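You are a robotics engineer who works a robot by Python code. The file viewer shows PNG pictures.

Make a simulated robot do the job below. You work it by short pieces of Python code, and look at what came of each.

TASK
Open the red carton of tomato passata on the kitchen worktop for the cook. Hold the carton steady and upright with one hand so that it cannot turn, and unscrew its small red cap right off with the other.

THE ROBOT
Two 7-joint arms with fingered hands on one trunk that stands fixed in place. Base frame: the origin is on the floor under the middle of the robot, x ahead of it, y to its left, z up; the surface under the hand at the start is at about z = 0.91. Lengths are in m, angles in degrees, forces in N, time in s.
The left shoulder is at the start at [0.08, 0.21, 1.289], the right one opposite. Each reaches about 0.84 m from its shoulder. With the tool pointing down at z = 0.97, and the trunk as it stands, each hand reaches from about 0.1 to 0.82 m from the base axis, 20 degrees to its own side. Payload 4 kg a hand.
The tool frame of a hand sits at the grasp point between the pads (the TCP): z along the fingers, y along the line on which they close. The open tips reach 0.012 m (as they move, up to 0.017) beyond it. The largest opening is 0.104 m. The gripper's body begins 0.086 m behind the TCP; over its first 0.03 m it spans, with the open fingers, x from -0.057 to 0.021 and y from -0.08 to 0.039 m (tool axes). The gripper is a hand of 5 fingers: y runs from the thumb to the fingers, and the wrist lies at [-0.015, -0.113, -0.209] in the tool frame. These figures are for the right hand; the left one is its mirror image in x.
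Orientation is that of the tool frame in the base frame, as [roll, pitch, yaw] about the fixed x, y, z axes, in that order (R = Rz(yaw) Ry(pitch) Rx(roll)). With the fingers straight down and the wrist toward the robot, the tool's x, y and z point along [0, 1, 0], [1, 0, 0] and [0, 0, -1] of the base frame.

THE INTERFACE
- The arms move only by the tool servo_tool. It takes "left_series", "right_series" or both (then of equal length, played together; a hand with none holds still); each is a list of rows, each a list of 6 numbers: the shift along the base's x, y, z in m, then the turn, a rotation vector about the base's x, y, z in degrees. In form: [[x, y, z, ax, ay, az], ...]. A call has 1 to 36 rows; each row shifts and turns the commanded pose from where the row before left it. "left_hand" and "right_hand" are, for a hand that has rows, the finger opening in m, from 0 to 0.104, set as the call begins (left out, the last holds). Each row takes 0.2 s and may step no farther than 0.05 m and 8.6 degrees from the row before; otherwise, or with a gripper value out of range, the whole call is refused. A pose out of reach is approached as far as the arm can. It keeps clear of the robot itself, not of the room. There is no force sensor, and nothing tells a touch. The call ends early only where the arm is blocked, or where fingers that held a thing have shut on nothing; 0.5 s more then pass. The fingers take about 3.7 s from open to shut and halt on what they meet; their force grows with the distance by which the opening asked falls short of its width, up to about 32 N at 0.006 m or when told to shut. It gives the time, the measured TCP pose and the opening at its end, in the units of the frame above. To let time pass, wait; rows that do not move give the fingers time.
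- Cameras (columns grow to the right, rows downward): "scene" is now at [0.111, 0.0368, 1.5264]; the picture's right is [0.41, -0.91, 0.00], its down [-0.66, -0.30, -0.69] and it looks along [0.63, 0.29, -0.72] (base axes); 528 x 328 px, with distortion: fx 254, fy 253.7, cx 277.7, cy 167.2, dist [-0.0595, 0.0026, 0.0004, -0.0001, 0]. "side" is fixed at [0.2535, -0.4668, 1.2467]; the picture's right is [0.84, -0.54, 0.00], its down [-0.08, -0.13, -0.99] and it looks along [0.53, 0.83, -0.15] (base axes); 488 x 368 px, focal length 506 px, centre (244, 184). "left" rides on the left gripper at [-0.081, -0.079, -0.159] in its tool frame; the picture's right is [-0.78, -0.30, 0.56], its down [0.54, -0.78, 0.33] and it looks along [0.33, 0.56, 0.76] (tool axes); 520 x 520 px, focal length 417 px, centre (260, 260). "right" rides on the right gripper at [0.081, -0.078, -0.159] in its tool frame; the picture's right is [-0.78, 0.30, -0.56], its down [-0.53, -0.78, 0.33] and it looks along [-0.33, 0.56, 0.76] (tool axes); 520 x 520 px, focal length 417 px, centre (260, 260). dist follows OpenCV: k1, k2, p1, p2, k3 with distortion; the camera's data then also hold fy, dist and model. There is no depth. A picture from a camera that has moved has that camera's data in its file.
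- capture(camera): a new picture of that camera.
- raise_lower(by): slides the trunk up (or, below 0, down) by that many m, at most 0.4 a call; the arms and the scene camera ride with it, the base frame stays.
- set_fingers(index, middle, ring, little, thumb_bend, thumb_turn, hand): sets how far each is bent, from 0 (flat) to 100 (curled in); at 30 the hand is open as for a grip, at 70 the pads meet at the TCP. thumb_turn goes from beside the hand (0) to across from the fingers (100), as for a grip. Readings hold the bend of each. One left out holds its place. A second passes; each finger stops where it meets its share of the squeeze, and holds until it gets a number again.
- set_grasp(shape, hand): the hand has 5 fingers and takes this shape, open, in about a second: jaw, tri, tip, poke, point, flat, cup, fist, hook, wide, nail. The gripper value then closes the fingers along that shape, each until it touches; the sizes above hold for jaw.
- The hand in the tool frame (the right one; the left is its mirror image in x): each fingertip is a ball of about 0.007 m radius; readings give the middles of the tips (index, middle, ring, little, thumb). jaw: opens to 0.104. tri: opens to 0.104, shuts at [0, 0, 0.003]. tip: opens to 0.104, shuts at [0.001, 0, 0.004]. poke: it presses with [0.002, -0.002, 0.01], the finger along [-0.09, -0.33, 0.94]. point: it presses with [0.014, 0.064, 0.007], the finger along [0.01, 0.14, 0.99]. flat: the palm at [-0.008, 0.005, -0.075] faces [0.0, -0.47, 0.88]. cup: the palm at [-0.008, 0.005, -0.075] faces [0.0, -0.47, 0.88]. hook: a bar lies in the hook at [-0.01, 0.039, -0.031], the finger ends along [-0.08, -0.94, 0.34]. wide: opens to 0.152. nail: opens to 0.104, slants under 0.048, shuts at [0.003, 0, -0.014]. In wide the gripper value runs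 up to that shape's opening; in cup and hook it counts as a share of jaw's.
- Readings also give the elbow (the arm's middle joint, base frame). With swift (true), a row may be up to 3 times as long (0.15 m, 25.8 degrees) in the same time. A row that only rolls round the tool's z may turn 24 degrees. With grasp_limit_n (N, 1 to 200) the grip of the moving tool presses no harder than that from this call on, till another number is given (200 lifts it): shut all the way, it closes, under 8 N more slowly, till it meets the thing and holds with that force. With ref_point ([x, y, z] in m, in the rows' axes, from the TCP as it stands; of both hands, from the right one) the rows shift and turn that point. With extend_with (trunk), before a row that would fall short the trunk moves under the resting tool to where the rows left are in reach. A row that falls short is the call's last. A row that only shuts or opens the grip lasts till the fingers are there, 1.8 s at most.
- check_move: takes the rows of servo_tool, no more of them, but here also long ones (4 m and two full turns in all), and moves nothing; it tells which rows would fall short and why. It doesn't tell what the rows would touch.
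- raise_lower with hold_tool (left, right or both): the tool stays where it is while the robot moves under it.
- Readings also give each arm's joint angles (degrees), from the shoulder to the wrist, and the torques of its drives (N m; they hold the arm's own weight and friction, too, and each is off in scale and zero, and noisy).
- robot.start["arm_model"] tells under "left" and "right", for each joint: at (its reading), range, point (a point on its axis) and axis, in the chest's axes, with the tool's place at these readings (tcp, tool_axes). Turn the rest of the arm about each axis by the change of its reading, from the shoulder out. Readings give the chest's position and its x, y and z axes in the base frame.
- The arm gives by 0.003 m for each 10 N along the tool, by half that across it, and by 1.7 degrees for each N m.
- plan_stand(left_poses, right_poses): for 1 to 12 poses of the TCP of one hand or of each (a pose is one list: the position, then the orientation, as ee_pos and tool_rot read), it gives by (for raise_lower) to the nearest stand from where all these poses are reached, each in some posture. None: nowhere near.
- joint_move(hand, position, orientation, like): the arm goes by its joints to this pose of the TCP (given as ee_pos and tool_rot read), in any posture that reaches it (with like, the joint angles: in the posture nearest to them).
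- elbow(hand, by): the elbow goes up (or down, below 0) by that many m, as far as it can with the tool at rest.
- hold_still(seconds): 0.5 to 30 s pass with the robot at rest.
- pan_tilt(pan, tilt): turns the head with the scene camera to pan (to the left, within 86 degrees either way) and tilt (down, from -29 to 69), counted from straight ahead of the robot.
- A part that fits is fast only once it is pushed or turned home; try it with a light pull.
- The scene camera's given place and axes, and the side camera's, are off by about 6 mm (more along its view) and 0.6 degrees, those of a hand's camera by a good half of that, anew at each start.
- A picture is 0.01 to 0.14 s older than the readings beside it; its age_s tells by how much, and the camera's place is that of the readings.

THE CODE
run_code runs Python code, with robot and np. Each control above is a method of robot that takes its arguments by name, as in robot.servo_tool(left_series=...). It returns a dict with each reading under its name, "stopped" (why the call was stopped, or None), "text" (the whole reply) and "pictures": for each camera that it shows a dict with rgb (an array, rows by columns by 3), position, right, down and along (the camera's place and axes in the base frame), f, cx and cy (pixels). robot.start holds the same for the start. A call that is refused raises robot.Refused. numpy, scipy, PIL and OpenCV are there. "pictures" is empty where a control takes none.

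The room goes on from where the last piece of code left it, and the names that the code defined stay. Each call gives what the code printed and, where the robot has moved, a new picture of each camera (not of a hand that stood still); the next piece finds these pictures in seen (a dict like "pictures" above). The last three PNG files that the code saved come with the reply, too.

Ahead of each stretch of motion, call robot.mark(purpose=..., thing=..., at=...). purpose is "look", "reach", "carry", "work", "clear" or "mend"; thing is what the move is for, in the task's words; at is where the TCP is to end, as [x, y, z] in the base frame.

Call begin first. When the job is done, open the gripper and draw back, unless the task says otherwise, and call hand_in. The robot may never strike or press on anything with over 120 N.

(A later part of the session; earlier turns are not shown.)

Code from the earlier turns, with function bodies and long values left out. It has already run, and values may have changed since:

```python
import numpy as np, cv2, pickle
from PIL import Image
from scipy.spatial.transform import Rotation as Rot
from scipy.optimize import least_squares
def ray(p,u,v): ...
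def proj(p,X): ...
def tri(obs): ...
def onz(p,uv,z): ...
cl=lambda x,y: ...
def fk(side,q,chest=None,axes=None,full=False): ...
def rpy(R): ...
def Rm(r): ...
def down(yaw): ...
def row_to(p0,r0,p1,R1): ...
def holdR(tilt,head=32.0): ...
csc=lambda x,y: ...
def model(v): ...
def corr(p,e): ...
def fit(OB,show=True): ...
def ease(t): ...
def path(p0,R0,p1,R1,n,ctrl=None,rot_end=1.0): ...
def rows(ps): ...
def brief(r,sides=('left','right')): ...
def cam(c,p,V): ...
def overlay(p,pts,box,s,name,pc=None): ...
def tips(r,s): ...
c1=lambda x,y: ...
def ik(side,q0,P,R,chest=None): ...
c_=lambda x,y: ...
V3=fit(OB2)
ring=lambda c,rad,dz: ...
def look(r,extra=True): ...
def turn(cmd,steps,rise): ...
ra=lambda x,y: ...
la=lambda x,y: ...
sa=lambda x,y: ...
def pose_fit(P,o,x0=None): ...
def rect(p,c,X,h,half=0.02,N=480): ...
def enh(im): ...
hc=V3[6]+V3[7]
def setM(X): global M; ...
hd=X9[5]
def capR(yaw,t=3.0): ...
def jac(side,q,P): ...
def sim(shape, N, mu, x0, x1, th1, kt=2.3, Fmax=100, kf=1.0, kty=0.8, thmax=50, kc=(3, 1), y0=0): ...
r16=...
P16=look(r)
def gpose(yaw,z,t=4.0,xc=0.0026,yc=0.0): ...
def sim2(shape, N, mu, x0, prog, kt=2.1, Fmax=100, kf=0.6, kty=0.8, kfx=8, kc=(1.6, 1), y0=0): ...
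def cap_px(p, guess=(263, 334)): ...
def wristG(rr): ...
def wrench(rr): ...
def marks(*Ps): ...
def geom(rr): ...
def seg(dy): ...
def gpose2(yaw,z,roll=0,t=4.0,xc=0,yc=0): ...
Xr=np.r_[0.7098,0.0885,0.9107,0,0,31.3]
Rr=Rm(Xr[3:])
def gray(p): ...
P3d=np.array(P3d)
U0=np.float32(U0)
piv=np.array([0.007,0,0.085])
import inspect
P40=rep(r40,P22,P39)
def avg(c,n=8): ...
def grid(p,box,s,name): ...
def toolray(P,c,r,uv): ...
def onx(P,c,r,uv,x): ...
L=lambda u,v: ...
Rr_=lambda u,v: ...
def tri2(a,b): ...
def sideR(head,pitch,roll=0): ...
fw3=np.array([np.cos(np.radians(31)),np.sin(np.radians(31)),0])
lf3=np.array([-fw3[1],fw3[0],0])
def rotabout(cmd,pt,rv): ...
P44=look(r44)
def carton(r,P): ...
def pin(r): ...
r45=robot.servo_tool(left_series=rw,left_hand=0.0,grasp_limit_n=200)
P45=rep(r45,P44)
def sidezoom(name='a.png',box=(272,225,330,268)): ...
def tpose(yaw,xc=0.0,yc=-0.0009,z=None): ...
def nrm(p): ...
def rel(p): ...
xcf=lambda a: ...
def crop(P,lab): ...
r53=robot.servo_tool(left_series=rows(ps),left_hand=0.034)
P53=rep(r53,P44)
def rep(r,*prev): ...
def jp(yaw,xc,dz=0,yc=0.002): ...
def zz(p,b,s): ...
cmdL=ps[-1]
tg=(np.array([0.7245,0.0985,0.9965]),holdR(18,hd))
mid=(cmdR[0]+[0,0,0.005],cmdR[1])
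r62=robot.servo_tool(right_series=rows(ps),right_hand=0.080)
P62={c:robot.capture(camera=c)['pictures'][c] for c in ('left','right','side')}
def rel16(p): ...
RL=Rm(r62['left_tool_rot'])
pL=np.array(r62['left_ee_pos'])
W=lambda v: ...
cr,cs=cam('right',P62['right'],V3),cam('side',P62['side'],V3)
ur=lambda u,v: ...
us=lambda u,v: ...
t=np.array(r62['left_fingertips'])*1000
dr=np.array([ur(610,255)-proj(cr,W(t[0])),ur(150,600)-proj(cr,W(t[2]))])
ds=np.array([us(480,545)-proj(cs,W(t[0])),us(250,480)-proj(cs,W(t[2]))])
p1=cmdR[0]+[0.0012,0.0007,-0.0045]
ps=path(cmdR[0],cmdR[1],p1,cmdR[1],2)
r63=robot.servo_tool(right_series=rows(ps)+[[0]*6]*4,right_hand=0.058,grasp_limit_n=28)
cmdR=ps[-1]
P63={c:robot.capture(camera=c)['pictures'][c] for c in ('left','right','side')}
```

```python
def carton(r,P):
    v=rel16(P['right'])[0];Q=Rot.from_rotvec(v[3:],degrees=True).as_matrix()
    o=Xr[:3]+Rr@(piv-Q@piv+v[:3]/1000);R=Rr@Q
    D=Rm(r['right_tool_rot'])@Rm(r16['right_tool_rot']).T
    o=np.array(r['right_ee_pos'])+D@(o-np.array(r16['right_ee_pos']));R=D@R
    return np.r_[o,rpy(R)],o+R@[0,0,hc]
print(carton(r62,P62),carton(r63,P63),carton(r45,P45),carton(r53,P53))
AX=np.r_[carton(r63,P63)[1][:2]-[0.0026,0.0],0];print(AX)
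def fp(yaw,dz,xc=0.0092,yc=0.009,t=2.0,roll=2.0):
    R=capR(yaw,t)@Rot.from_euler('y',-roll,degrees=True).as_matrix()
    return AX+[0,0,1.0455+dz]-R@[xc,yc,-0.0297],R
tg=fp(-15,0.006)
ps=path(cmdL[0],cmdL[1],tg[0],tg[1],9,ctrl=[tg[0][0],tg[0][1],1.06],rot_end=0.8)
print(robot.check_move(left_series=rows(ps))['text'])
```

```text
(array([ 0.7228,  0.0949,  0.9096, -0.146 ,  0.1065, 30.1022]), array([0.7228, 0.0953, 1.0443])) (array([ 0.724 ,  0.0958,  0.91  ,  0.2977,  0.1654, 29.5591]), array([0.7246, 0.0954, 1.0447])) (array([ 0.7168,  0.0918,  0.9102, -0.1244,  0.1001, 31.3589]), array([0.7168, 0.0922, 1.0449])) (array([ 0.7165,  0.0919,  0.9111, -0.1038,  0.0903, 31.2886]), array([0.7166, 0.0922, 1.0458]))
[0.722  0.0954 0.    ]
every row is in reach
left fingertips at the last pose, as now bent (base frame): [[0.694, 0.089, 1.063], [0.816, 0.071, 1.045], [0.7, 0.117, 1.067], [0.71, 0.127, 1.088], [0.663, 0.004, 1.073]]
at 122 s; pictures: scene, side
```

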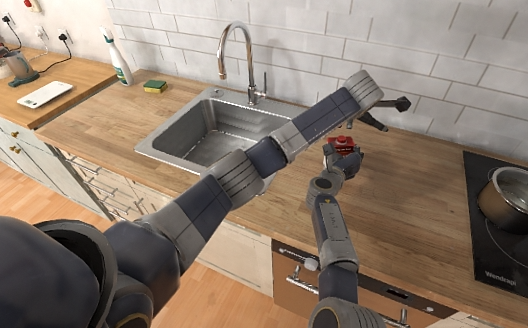

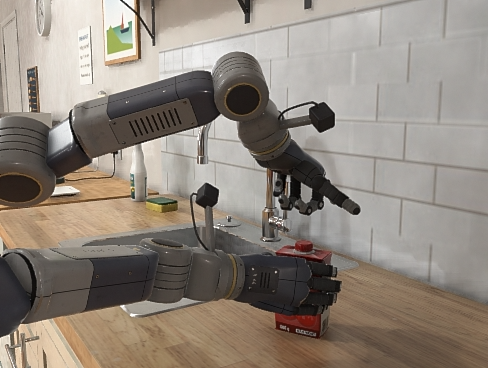

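```python
AX=np.array([0.7208,0.0957,0]);tg=fp(-15,0.006)
ps=path(cmdL[0],cmdL[1],tg[0],tg[1],9,ctrl=[tg[0][0],tg[0][1],1.06],rot_end=0.8)
robot.mark(purpose="reach",thing="red cap",at=[float(v) for v in tg[0]])
robot.set_fingers(index=94,ring=94,thumb_bend=35,thumb_turn=0,hand='left')
r64=robot.servo_tool(left_series=rows(ps));cmdL=ps[-1]
Xc=np.array([0.7216,0.0953,0.9107,0,0,29.8])
def rep2(r,prev):
    P={c:robot.capture(camera=c)['pictures'][c] for c in ('left','right','side')}
    print(r['stopped'],r['time'],r['left_bend'],r['left_ee_pos'])
    print('pos-cmd(tool)',(cmdL[1].T@(np.array(r['left_ee_pos'])-cmdL[0])*1000).round(1),'rot-cmd',Rot.from_matrix(Rm(r['left_tool_rot'])@cmdL[1].T).as_rotvec(degrees=True).round(1),r['left_joint torques'],r['left_joint angles'])
    print((np.array(r['left_fingertips'])*1000).round(1).tolist())
    print('rel',rel16(P['right']))
    print('R',r['right_ee_pos'],Rot.from_matrix(Rm(r['right_tool_rot'])@cmdR[1].T).as_rotvec(degrees=True).round(1),r['right_joint torques'])
    a=zz(P['right'],(90,150,310,370),3);b=zz(P['side'],(250,190,360,300),6)
    c=[cv2.resize(Q['right']['rgb'][230:340,160:270],None,fx=4,fy=4,interpolation=cv2.INTER_CUBIC) for Q in (prev,P)]
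    Image.fromarray(np.vstack([np.hstack([a,b]),np.hstack([enh(c[0]),enh(c[1]),zz(P['left'],(100,200,320,420),2)])])).save('v.png')
    return P
P64=rep2(r64,P63)
```

```text
None 124.9 [94.0, 1.0, 94.0, 100.0, 34.0, 3.0] [0.7099, 0.088, 1.023]
pos-cmd(tool) [-0.1 -0.5 -1.2] rot-cmd [-0.2 -0.3  0.2] [0.71, 21.79, 3.21, 6.72, -0.23, 0.78, 0.13] [9.4, 63.4, -42.5, 51.4, 34.0, -64.4, 9.8]
[[-4.2, -12.8, -46.9], [9.8, 106.1, -18.4], [23.4, -14.4, -51.7], [35.8, -8.8, -67.7], [-108.6, -23.2, -77.9]]
rel (array([ 1.16, -0.86, -1.43,  0.36, -0.84, -1.76]), 82, np.float64(0.23))
R [0.7267, 0.0987, 0.9976] [-0.2 -0.5 -0.1] [0.75, 12.47, -0.8, 4.85, -0.28, 0.08, 0.02]
at 125 s; pictures: scene, left, side, v.png
```

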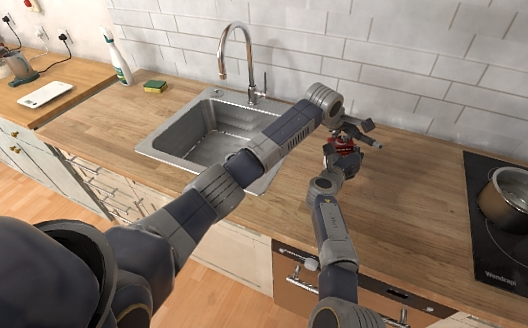

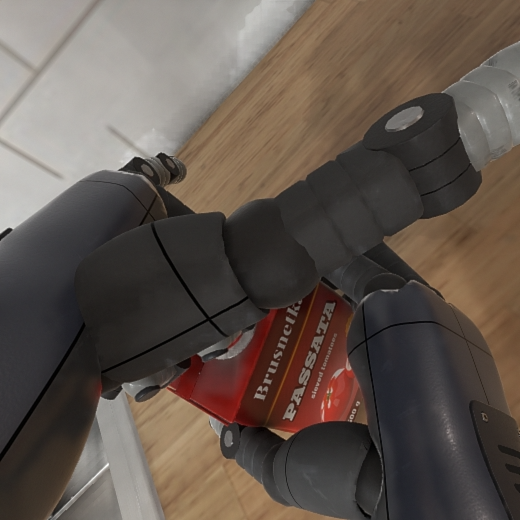

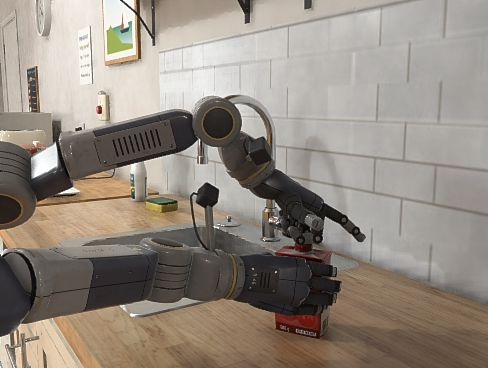

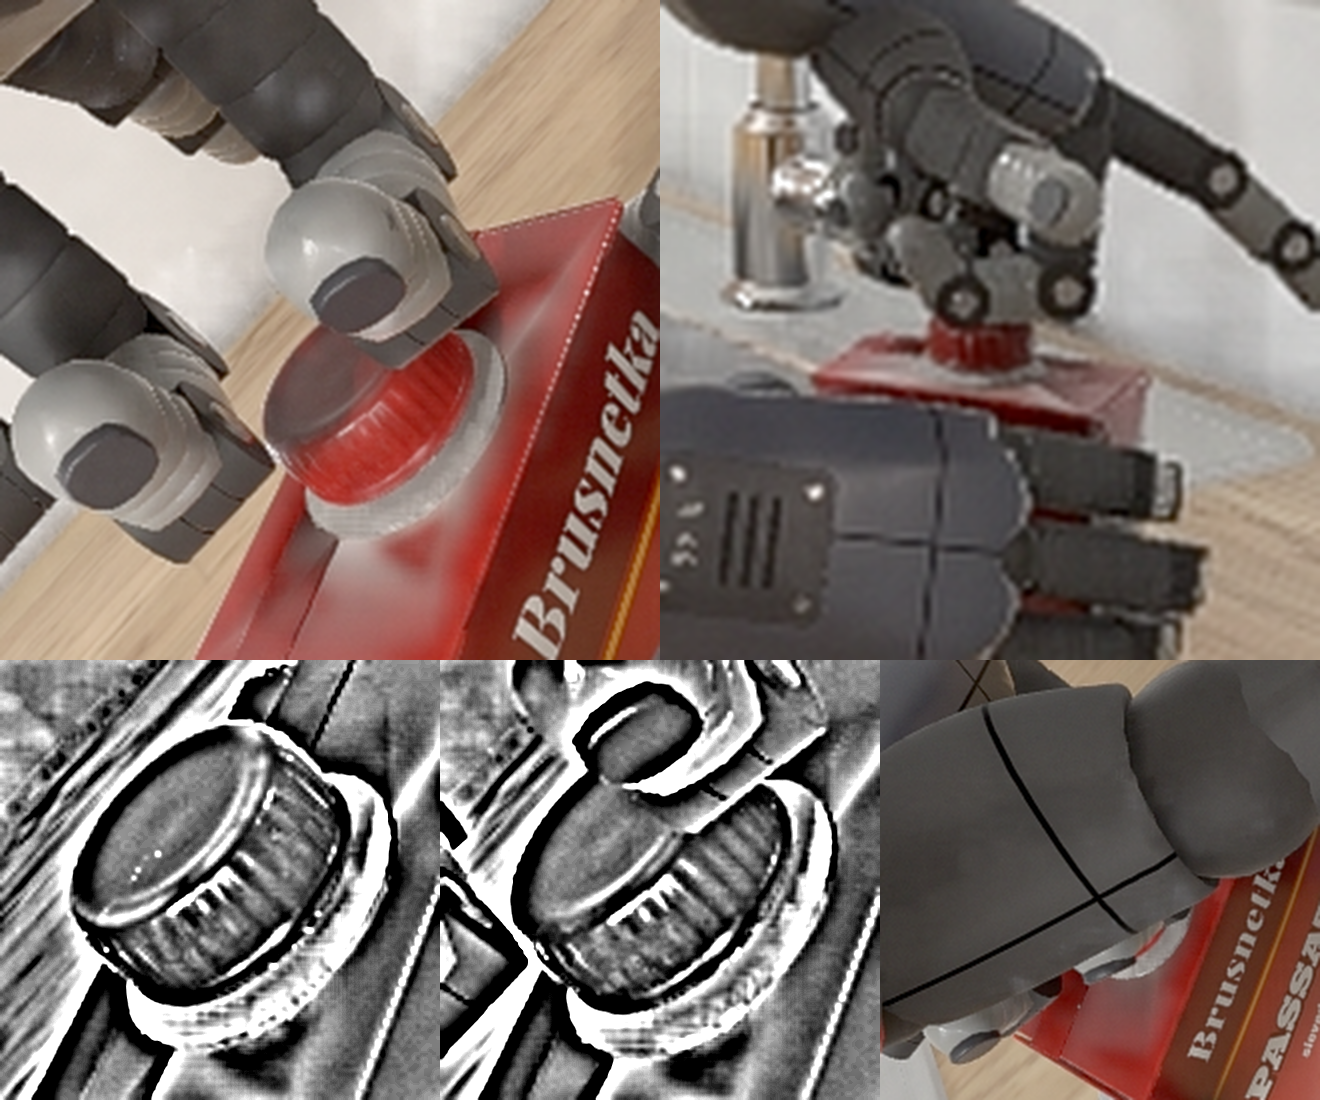

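```python
def joints(r,P,obs):
    RL=Rm(r['left_tool_rot']);pL=np.array(r['left_ee_pos']);W=lambda v:pL+RL@np.array(v)/1000
    cr,cs=cam('right',P['right'],V3),cam('side',P['side'],V3)
    for nm,(a,b) in obs.items():
        s=least_squares(lambda c:np.r_[proj(cr,W(c))-(np.array(a)/3+[90,150]),[3,1]*(proj(cs,W(c))-((np.array(b)-[660,0])/6+[250,190]))],[0,0,-30]);print(nm,s.x.round(1),s.fun.round(1))
joints(r64,P64,{'I DIP-':((463,243),(962,298)),'I PIP-':((420,123),(1067,290)),'cap':((344,371),(982,329)),'I tip':((335,243),(910,240)),'R tip':((85,432),(870,203))})
o,d=toolray(P64,'right',r64,np.array([225,425])/3+[90,150]);print([((o+d*(y-o[1])/d[1])*1000).round(1) for y in(-0.006,-0.004,-0.002)])
grid(avg('right'),(90,170,290,360),6,'a.png')
```

```text
I DIP- [-12.9  -4.9 -32.4] [-0.2 -0.2 -0.2  1. ]
I PIP- [-17.7  20.5 -34. ] [ 0.   0.   0.  -0.2]
cap [ 10.1  10.6 -21. ] [ 0.2  0.3  0.2 -1.3]
I tip [ -4.8 -14.1 -47.4] [-0. -0. -0.  0.]
R tip [ 26.2 -11.5 -49.7] [-0.1 -0.1 -0.1  0.5]
[array([ 19.1,  -6. , -36.4]), array([ 19.8,  -4. , -35.3]), array([ 20.5,  -2. , -34.1])]
at 125 s; pictures: a.png
```

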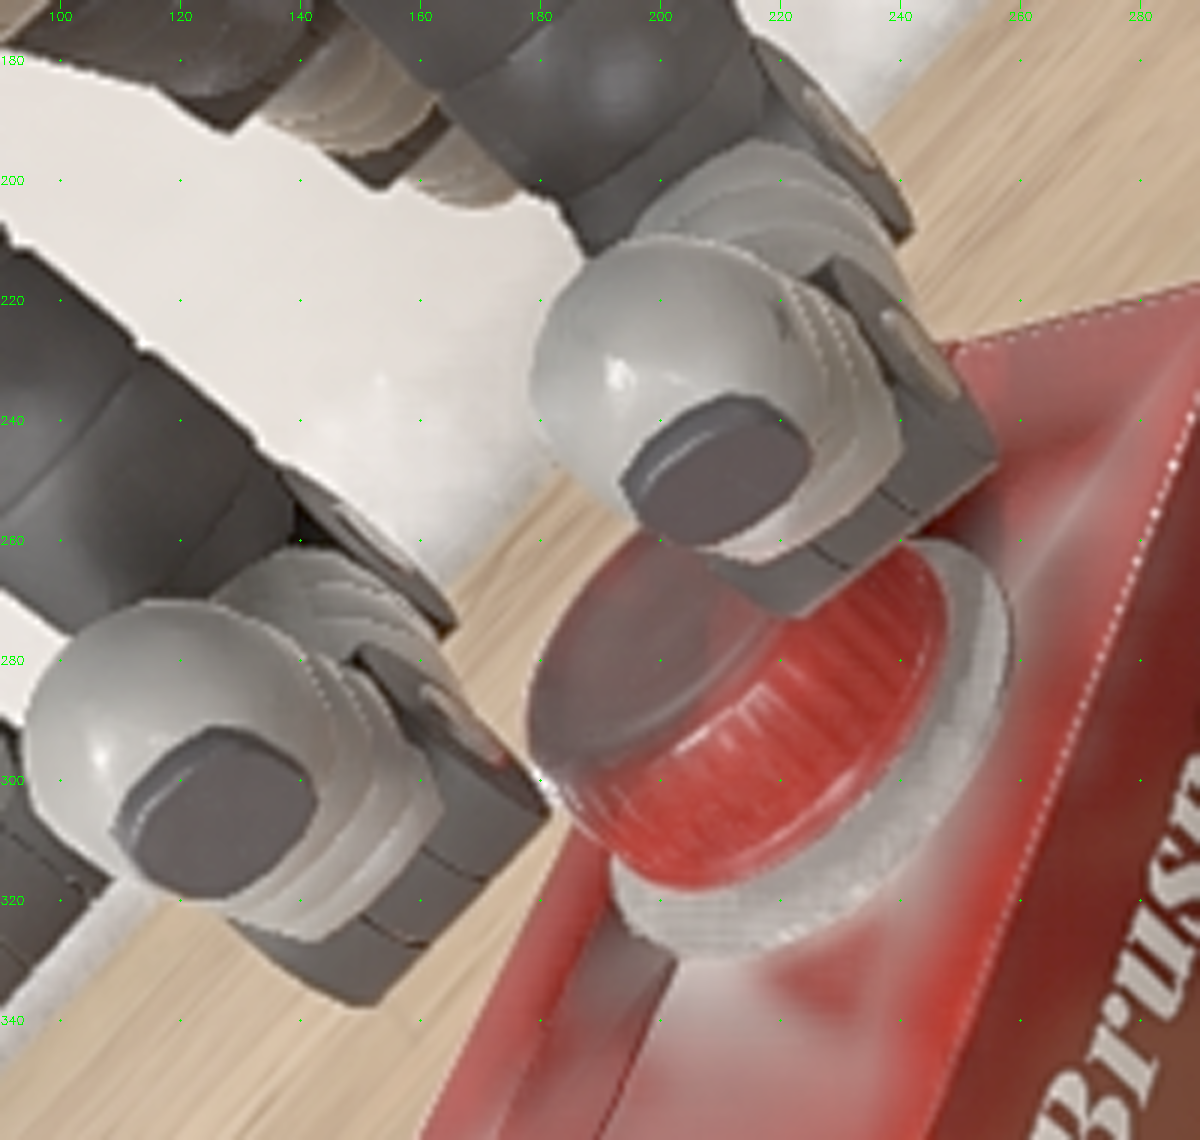

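```python
AX=AX+(cmdL[1]@[0.0006,0.0016,0])*[1,1,0]
tg=fp(-15,-0.010,yc=0.0065)
ps=path(cmdL[0],cmdL[1],tg[0],tg[1],5,ctrl=[tg[0][0],tg[0][1],cmdL[0][2]-0.004])
robot.mark(purpose="reach",thing="red cap",at=[float(v) for v in tg[0]])
r65=robot.servo_tool(left_series=rows(ps));cmdL=ps[-1]
P65=rep2(r65,P63)
```

```text
None 126.3 [94.0, 1.0, 94.0, 100.0, 34.0, 3.0] [0.7154, 0.0842, 1.0171]
pos-cmd(tool) [ -3.3   2.  -11. ] rot-cmd [-0.3 -1.2 -0.1] [1.14, 10.97, 0.11, -1.57, -1.2, -0.24, -0.03] [8.5, 63.3, -42.2, 49.2, 33.9, -61.8, 9.1]
[[-5.8, -13.8, -47.0], [9.8, 106.1, -18.4], [25.6, -14.8, -52.7], [35.8, -8.8, -67.7], [-108.6, -23.2, -77.9]]
rel (array([ 1.49, -0.88, -1.31,  0.18, -0.74, -1.55]), 74, np.float64(0.24))
R [0.7265, 0.0985, 0.9975] [-0.  -0.5  0.1] [0.38, 12.38, -1.13, 4.98, -0.47, -0.33, -0.01]
at 126 s; pictures: scene, left, side, v.png
```

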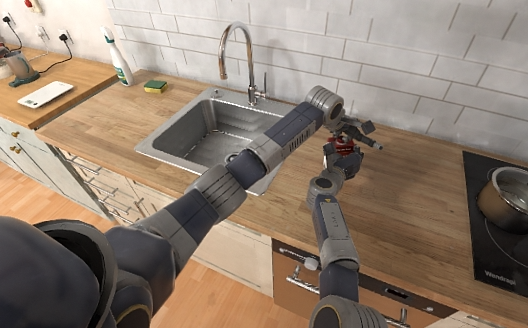

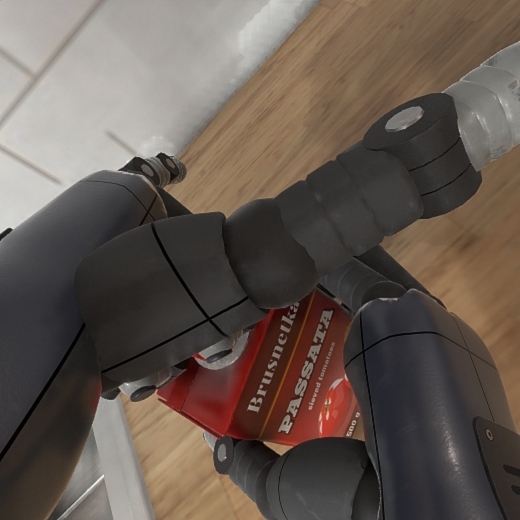

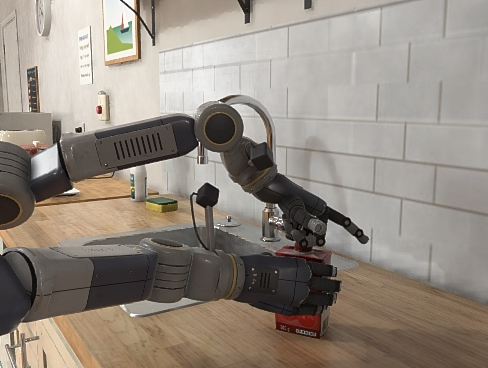

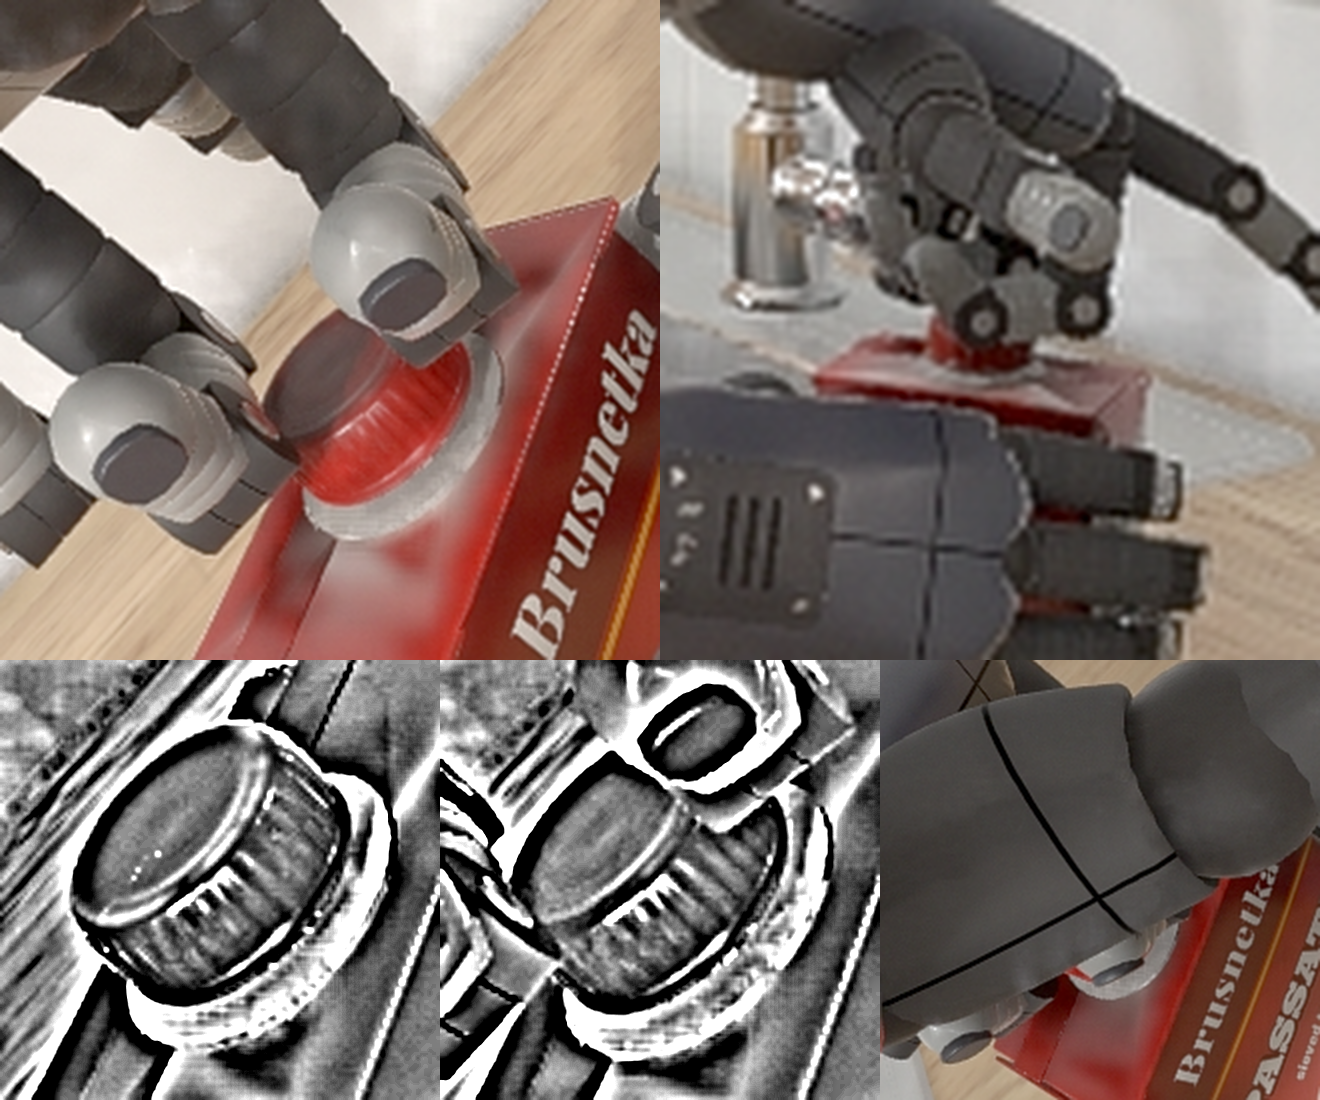

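```python
joints(r65,P65,{'I DIP-':((483,237),(983,320)),'I PIP-':((433,140),(1085,312)),'cap':((342,370),(982,329)),'I tip':((377,238),(932,258)),'R tip':((115,425),(890,222))})
grid(avg('right'),(90,170,290,360),6,'a.png');sidezoom('b.png',(276,218,334,261))
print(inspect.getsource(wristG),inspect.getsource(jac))
```

```text
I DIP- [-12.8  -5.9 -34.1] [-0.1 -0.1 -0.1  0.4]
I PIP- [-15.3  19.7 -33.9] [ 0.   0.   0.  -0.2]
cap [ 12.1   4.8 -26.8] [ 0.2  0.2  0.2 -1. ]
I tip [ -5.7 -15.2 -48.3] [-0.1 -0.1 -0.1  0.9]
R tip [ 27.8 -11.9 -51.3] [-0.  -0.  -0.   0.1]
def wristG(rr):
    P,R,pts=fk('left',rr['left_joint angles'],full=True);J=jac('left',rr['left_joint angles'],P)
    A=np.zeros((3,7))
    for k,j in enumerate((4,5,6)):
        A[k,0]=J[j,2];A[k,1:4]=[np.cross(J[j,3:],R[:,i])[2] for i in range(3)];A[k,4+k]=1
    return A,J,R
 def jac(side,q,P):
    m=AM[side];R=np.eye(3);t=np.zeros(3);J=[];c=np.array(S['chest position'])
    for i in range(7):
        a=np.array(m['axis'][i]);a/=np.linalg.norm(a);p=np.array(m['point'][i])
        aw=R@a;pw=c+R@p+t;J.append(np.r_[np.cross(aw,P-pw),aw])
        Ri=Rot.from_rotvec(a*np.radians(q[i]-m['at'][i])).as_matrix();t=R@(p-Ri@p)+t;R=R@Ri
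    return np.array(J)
at 126 s; pictures: a.png, b.png
```

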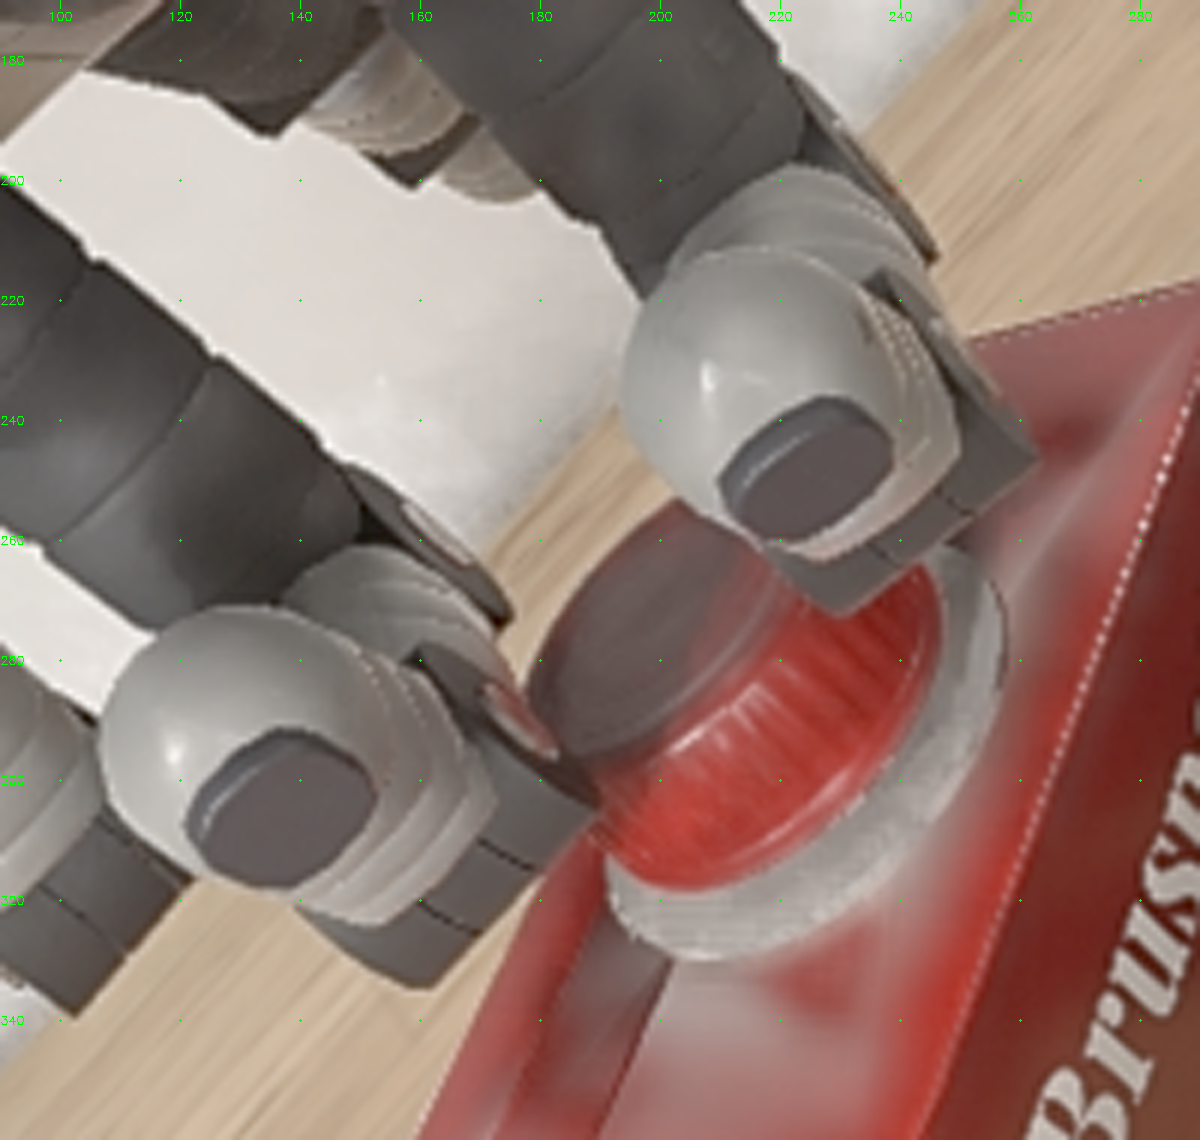

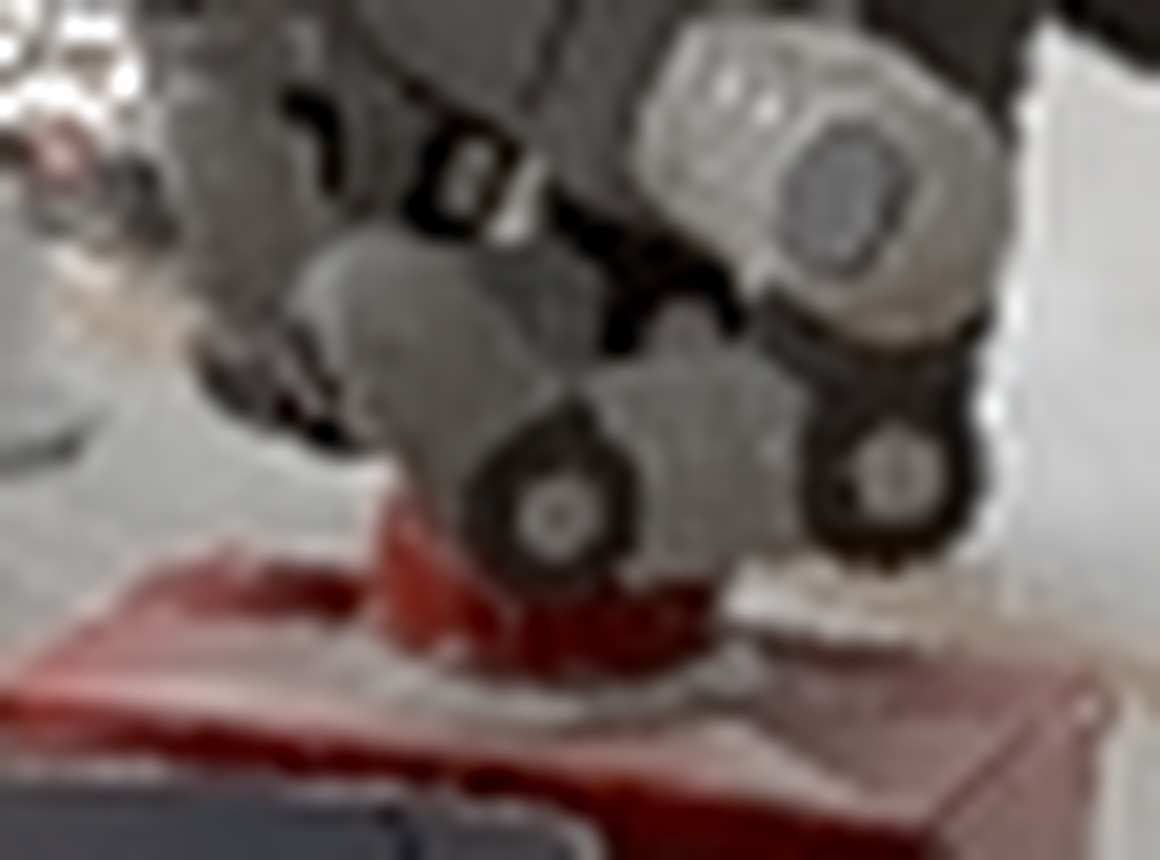

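```python
def Gm(rr):
    q=rr['left_joint angles'];P,R,pts=fk('left',q,full=True);cols=[]
    J=jac('left',q,pts[5]);cols.append(J[:,2]*(np.arange(7)<4))
    for i in range(3): cols.append(np.array([np.cross(J[j,3:],R[:,i])[2] for j in range(7)])*0.1)
    cols.append(jac('left',q,pts[3])[:,2]*(np.arange(7)<3))
    cols.append(jac('left',q,pts[4])[:,2]*(np.arange(7)<4))
    return np.c_[np.array(cols).T,np.eye(7)]
sg=np.array([.25,.8,.4,.5,.15,.1,.035])
free=[globals()['r%d'%n] for n in (1,4,5,8,9,12,15,16,17,21,22,25,28,36,42,43,44,46,50,51,52,53,60,61,62,64)]
A=np.vstack([Gm(r)/sg[:,None] for r in free]+[np.eye(13)*0.2]);y=np.concatenate([np.array(r['left_joint torques'])/sg for r in free]+[np.zeros(13)])
gq=np.linalg.lstsq(A,y,rcond=None)[0];print(gq.round(2),(np.array([r['left_joint torques']-Gm(r)@gq for r in free])).std(0))
def wr(rr,pt=(0.010,0.005,-0.028)):
    q=rr['left_joint angles'];P,R=fk('left',q);J=jac('left',q,P+R@pt);res=np.array(rr['left_joint torques'])-Gm(rr)@gq
    B=np.vstack([J/sg[:,None],[0,0,0,1/.12,0,0],[0,0,0,0,1/.12,0]]);w=np.linalg.lstsq(B,np.r_[res/sg,0,0],rcond=None)[0]
    return dict(fw=round(float(w[:3]@fw3),1),lf=round(float(w[:3]@lf3),1),Fz=round(float(w[2]),1),M=w[3:5].round(2).tolist(),T=round(float(w[5]),2))
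for n in (19,27,31,32,33,35,40,48,56,58): print(n,wr(globals()['r%d'%n],(0.003,0.002,0.003)))
print(wr(r64),wr(r65),np.array(r65['left_ee_pos'])-cmdL[0])
def fq(yaw,dz,off,**k):
    p,R=fp(yaw,dz,**k);return p+[off[0],off[1],0],R
ps=[cmdL]+[fq(-15+20*ease(s),-0.010-0.007*ease(s),np.array([-0.0012,0.0012])*ease(s),yc=0.0065) for s in (.2,.4,.6,.8,1)]
robot.mark(purpose="work",thing="red cap",at=[float(v) for v in ps[-1][0]+[0,0,0.015]])
r66=robot.servo_tool(left_series=rows(ps));cmdL=ps[-1]
P66=rep2(r66,P65);print(wr(r66))
```

```text
[19.81 -1.71 10.46  7.06  3.44  8.66  0.31  7.83 -0.22  0.48 -0.2  -0.21 -0.09] [0.1491 0.4451 0.2193 0.3118 0.083  0.0606 0.0396]
19 {'fw': 1.8, 'lf': 3.9, 'Fz': 1.6, 'M': [0.2, -0.03], 'T': 0.33}
27 {'fw': 0.0, 'lf': -5.2, 'Fz': -1.5, 'M': [-0.18, 0.02], 'T': 0.13}
31 {'fw': 0.6, 'lf': -4.2, 'Fz': -3.1, 'M': [-0.1, 0.03], 'T': 0.3}
32 {'fw': 0.4, 'lf': -4.5, 'Fz': -0.4, 'M': [-0.11, 0.06], 'T': 0.45}
33 {'fw': -0.0, 'lf': -4.6, 'Fz': 0.6, 'M': [-0.13, 0.05], 'T': 0.53}
35 {'fw': 0.8, 'lf': -2.6, 'Fz': 4.0, 'M': [-0.03, 0.01], 'T': 0.3}
40 {'fw': 1.9, 'lf': -2.2, 'Fz': 1.4, 'M': [0.01, 0.03], 'T': 0.31}
48 {'fw': -1.0, 'lf': -1.3, 'Fz': 4.8, 'M': [-0.02, 0.02], 'T': 0.23}
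56 {'fw': -1.6, 'lf': 0.5, 'Fz': 4.4, 'M': [0.08, -0.01], 'T': 0.4}
58 {'fw': -0.8, 'lf': -0.9, 'Fz': 4.1, 'M': [-0.04, 0.03], 'T': 0.35}
{'fw': -0.5, 'lf': 0.7, 'Fz': 0.2, 'M': [-0.0, -0.02], 'T': 0.17} {'fw': 9.9, 'lf': -6.9, 'Fz': -23.5, 'M': [0.14, -0.01], 'T': 0.18} [ 0.0008 -0.0032  0.0112]
None 127.8 [94.0, 1.0, 94.0, 100.0, 34.0, 3.0] [0.7198, 0.0832, 1.0183]
pos-cmd(tool) [ -4.1   3.4 -19.1] rot-cmd [ 0.6 -1.4 -0.9] [1.25, 1.28, -0.15, -4.37, 1.46, -1.7, 0.11] [4.5, 64.4, -45.6, 48.7, 19.5, -66.3, 35.8]
[[-4.3, -13.1, -48.0], [9.8, 106.1, -18.4], [22.3, -14.0, -52.0], [35.8, -8.8, -67.7], [-108.6, -23.2, -77.9]]
rel (array([ 1.42, -0.84, -1.49,  0.11, -0.83, -1.73]), 76, np.float64(0.17))
R [0.7259, 0.0981, 0.9972] [ 0.1 -0.4  0.1] [1.18, 12.31, -0.69, 4.92, -0.38, -0.34, -0.03]
{'fw': 6.8, 'lf': -4.6, 'Fz': -34.9, 'M': [-0.26, 0.05], 'T': 0.02}
at 128 s; pictures: scene, left, side, v.png
```

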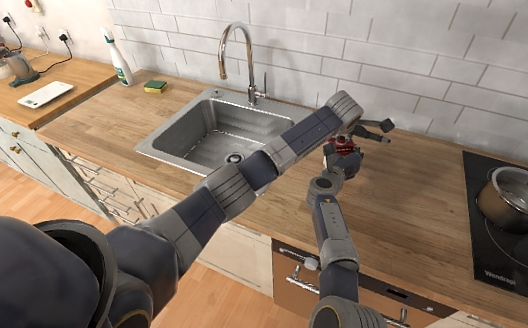

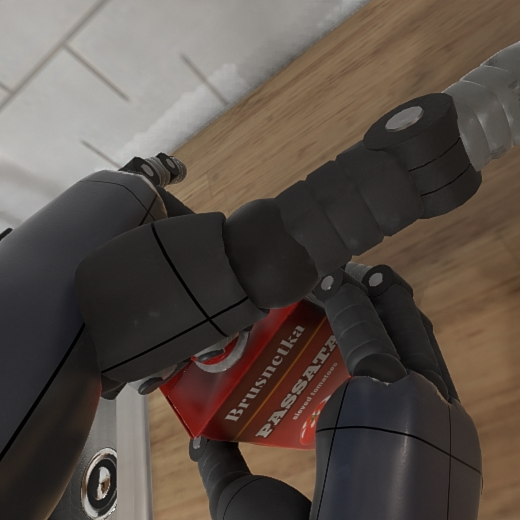

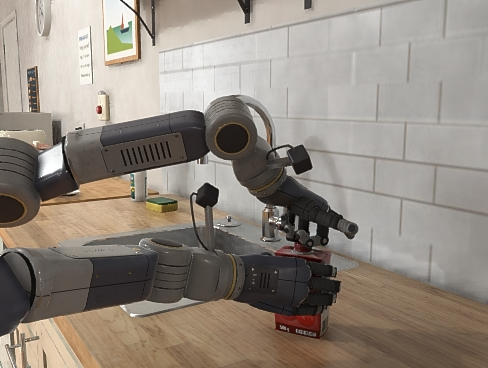

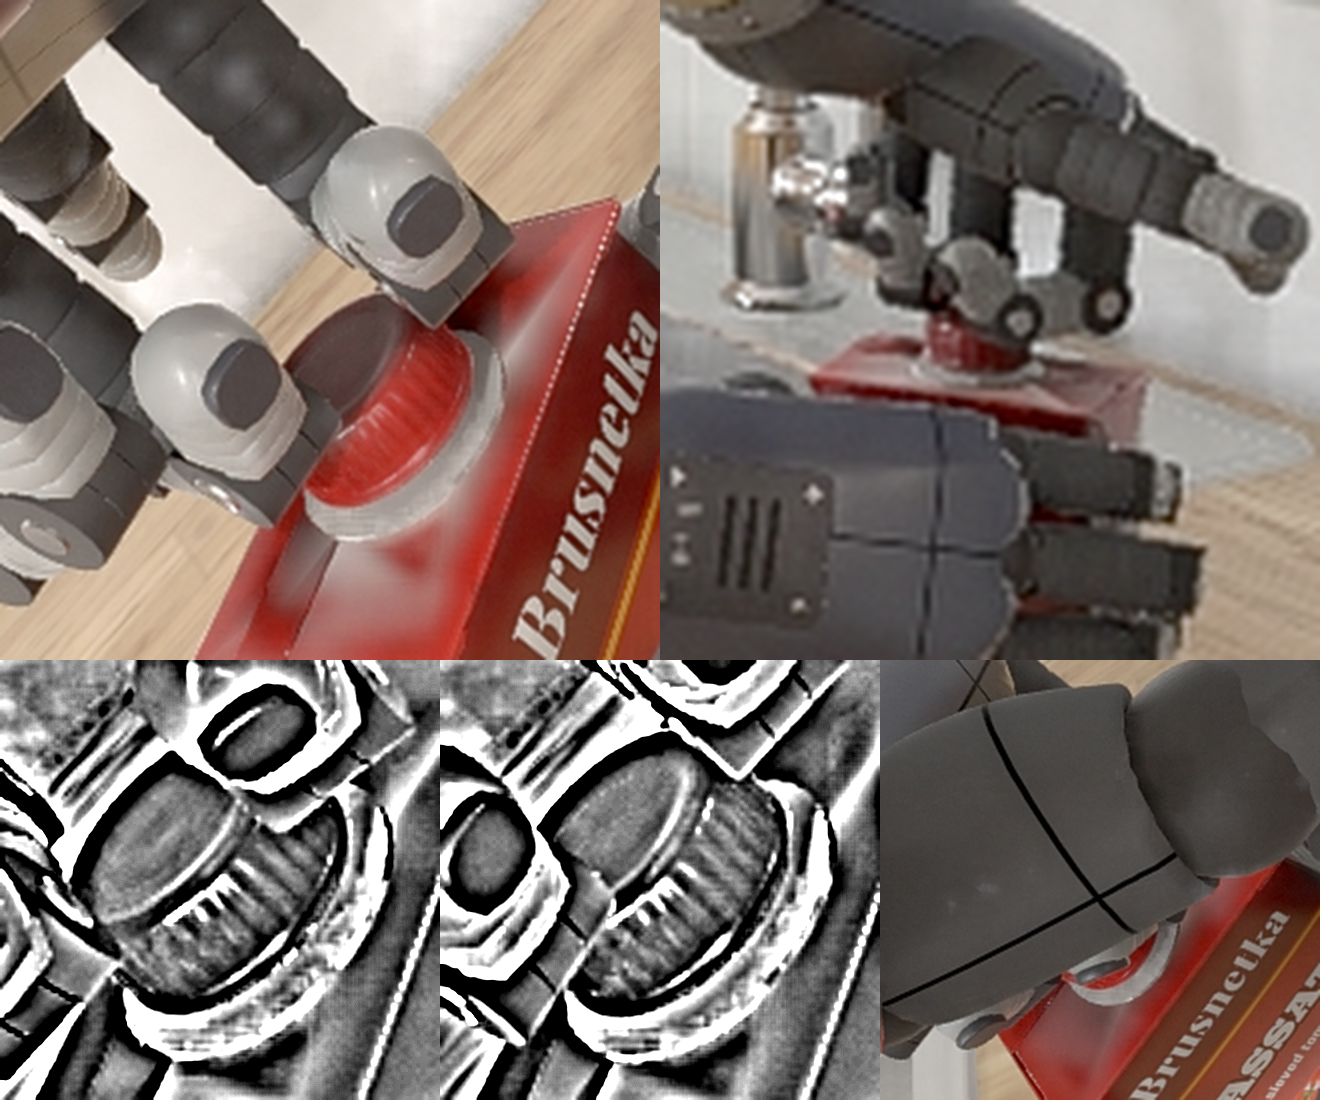

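```python
joints(r66,P66,{'cap':((342,370),(977,329)),'I tip':((385,188),(965,262)),'R tip':((200,368),(893,230))})
for r in (r64,r65,r66): print((Rm(r['left_tool_rot']).T@(AX+[0,0,1.0455]-np.array(r['left_ee_pos']))*1000).round(1),(np.array(r['left_ee_pos'])+Rm(r['left_tool_rot'])@[0.0092,0.0065,-0.0297]-AX).round(4))
print(AX)
grid(avg('right'),(90,170,290,360),6,'a.png');sidezoom('b.png',(276,218,334,261))
```

```text
cap [ 12.9   4.1 -26.7] [ 0.4  0.4  0.3 -1.9]
I tip [ -2.6 -13.4 -47.8] [ 0.   0.   0.  -0.2]
R tip [ 23.8 -12.6 -50.7] [-0. -0. -0.  0.]
[ 10.   11.1 -22.5] [-0.0048  0.0007  1.0526]
[ 12.1   5.4 -28.6] [ 0.0002 -0.003   1.0468]
[ 11.7   5.2 -27.3] [ 0.0013 -0.0024  1.0481]
[0.7225 0.0959 0.    ]
at 128 s; pictures: a.png, b.png
```

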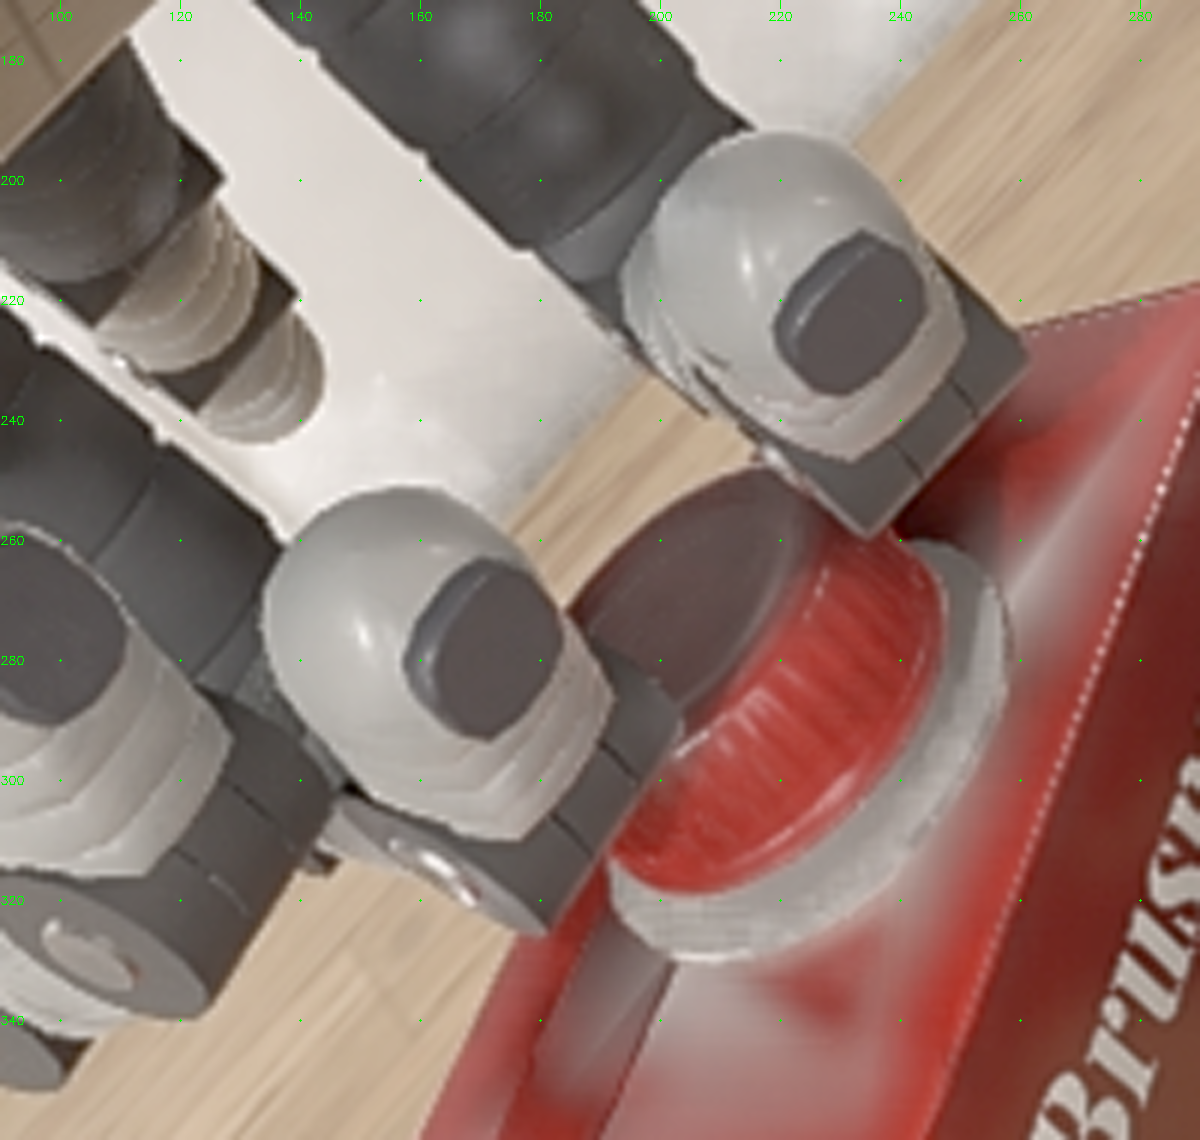

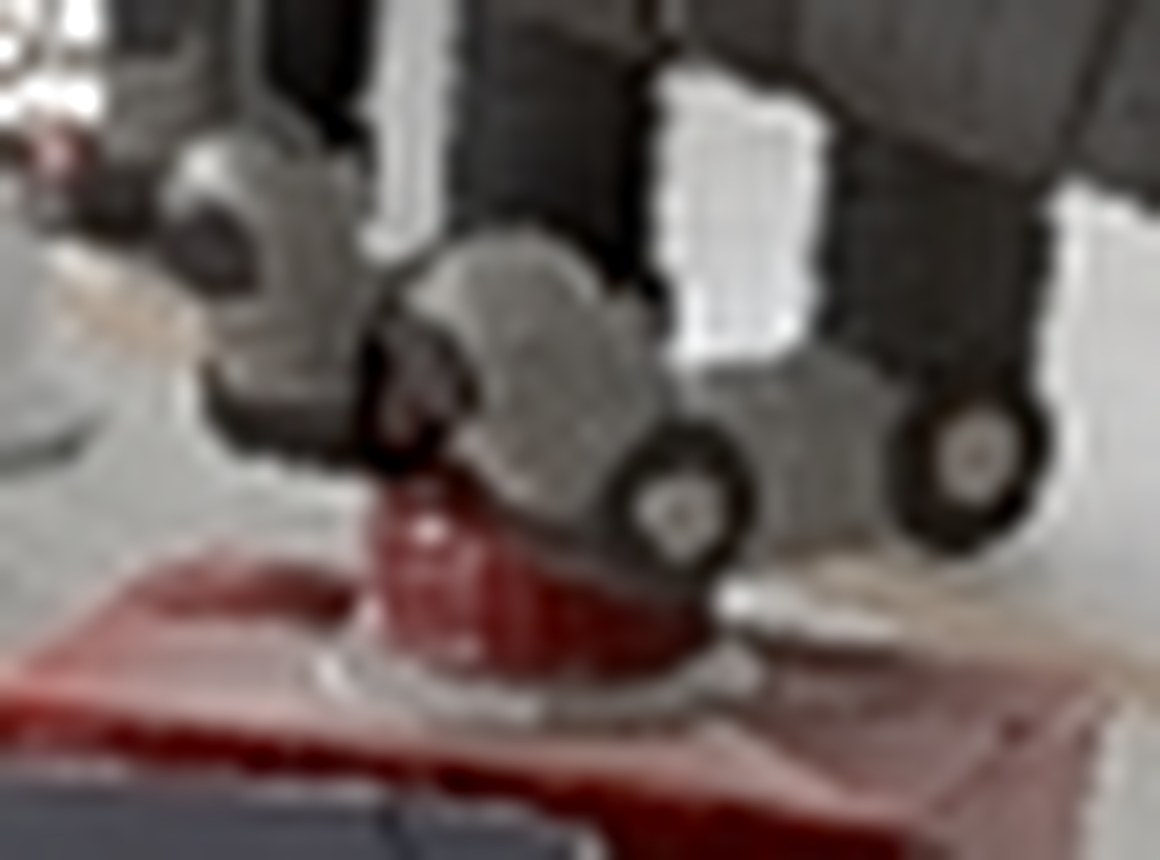

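```python
K=dict(xc=0.0093,yc=0.009,roll=7.0,t=2.0)
up=fq(0,0.003,(0,0),**K);dn=fq(-12,0.003,(0,0),**K)
ps=[cmdL,(cmdL[0]+[0.0006,-0.0006,0.009],cmdL[1]),(cmdL[0]+[0.0012,-0.0012,0.020],cmdL[1]),up,fq(-7,0.003,(0,0),**K),dn,fq(-12,0.0,(0,0),**K),fq(-12,-0.003,(-0.0003,0.0002),**K),fq(-12,-0.007,(-0.001,0.0006),**K),fq(-12,-0.011,(-0.0015,0.001),**K)]
print(np.linalg.norm(np.array(rows(ps))[:,3:],axis=1).round(1))
robot.mark(purpose="mend",thing="red cap",at=[float(v) for v in ps[-1][0]+[0,0,0.01]])
r67=robot.servo_tool(left_series=rows(ps));cmdL=ps[-1]
P67=rep2(r67,P65);print(wr(r67))
capin=lambda r:(Rm(r['left_tool_rot']).T@(AX+[0,0,1.0455]-np.array(r['left_ee_pos']))*1000).round(1)
print(capin(r67))
```

```text
[0.  0.  7.2 7.  5.  0.  0.  0.  0. ]
None 130.1 [94.0, 1.0, 94.0, 100.0, 34.0, 3.0] [0.7112, 0.0843, 1.0178]
pos-cmd(tool) [ -2.9   1.4 -11.6] rot-cmd [-0.3 -1.3  0.1] [0.66, 7.97, 0.14, -0.83, -0.66, -0.96, -0.2] [9.7, 61.9, -40.7, 50.8, 35.3, -61.9, 11.9]
[[-4.5, -13.8, -47.2], [9.8, 106.1, -18.4], [24.1, -16.6, -52.6], [35.8, -8.8, -67.7], [-108.6, -23.2, -77.9]]
rel (array([ 1.3 , -0.78, -1.45,  0.16, -0.88, -1.82]), 61, np.float64(0.16))
R [0.7261, 0.0976, 0.9972] [ 0.1 -0.4 -0. ] [0.86, 12.72, -0.98, 4.74, -0.38, -0.13, -0.07]
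{'fw': 5.7, 'lf': -4.0, 'Fz': -23.3, 'M': [-0.04, -0.02], 'T': -0.1}
[ 10.2  10.3 -28.6]
at 130 s; pictures: scene, left, side, v.png
```

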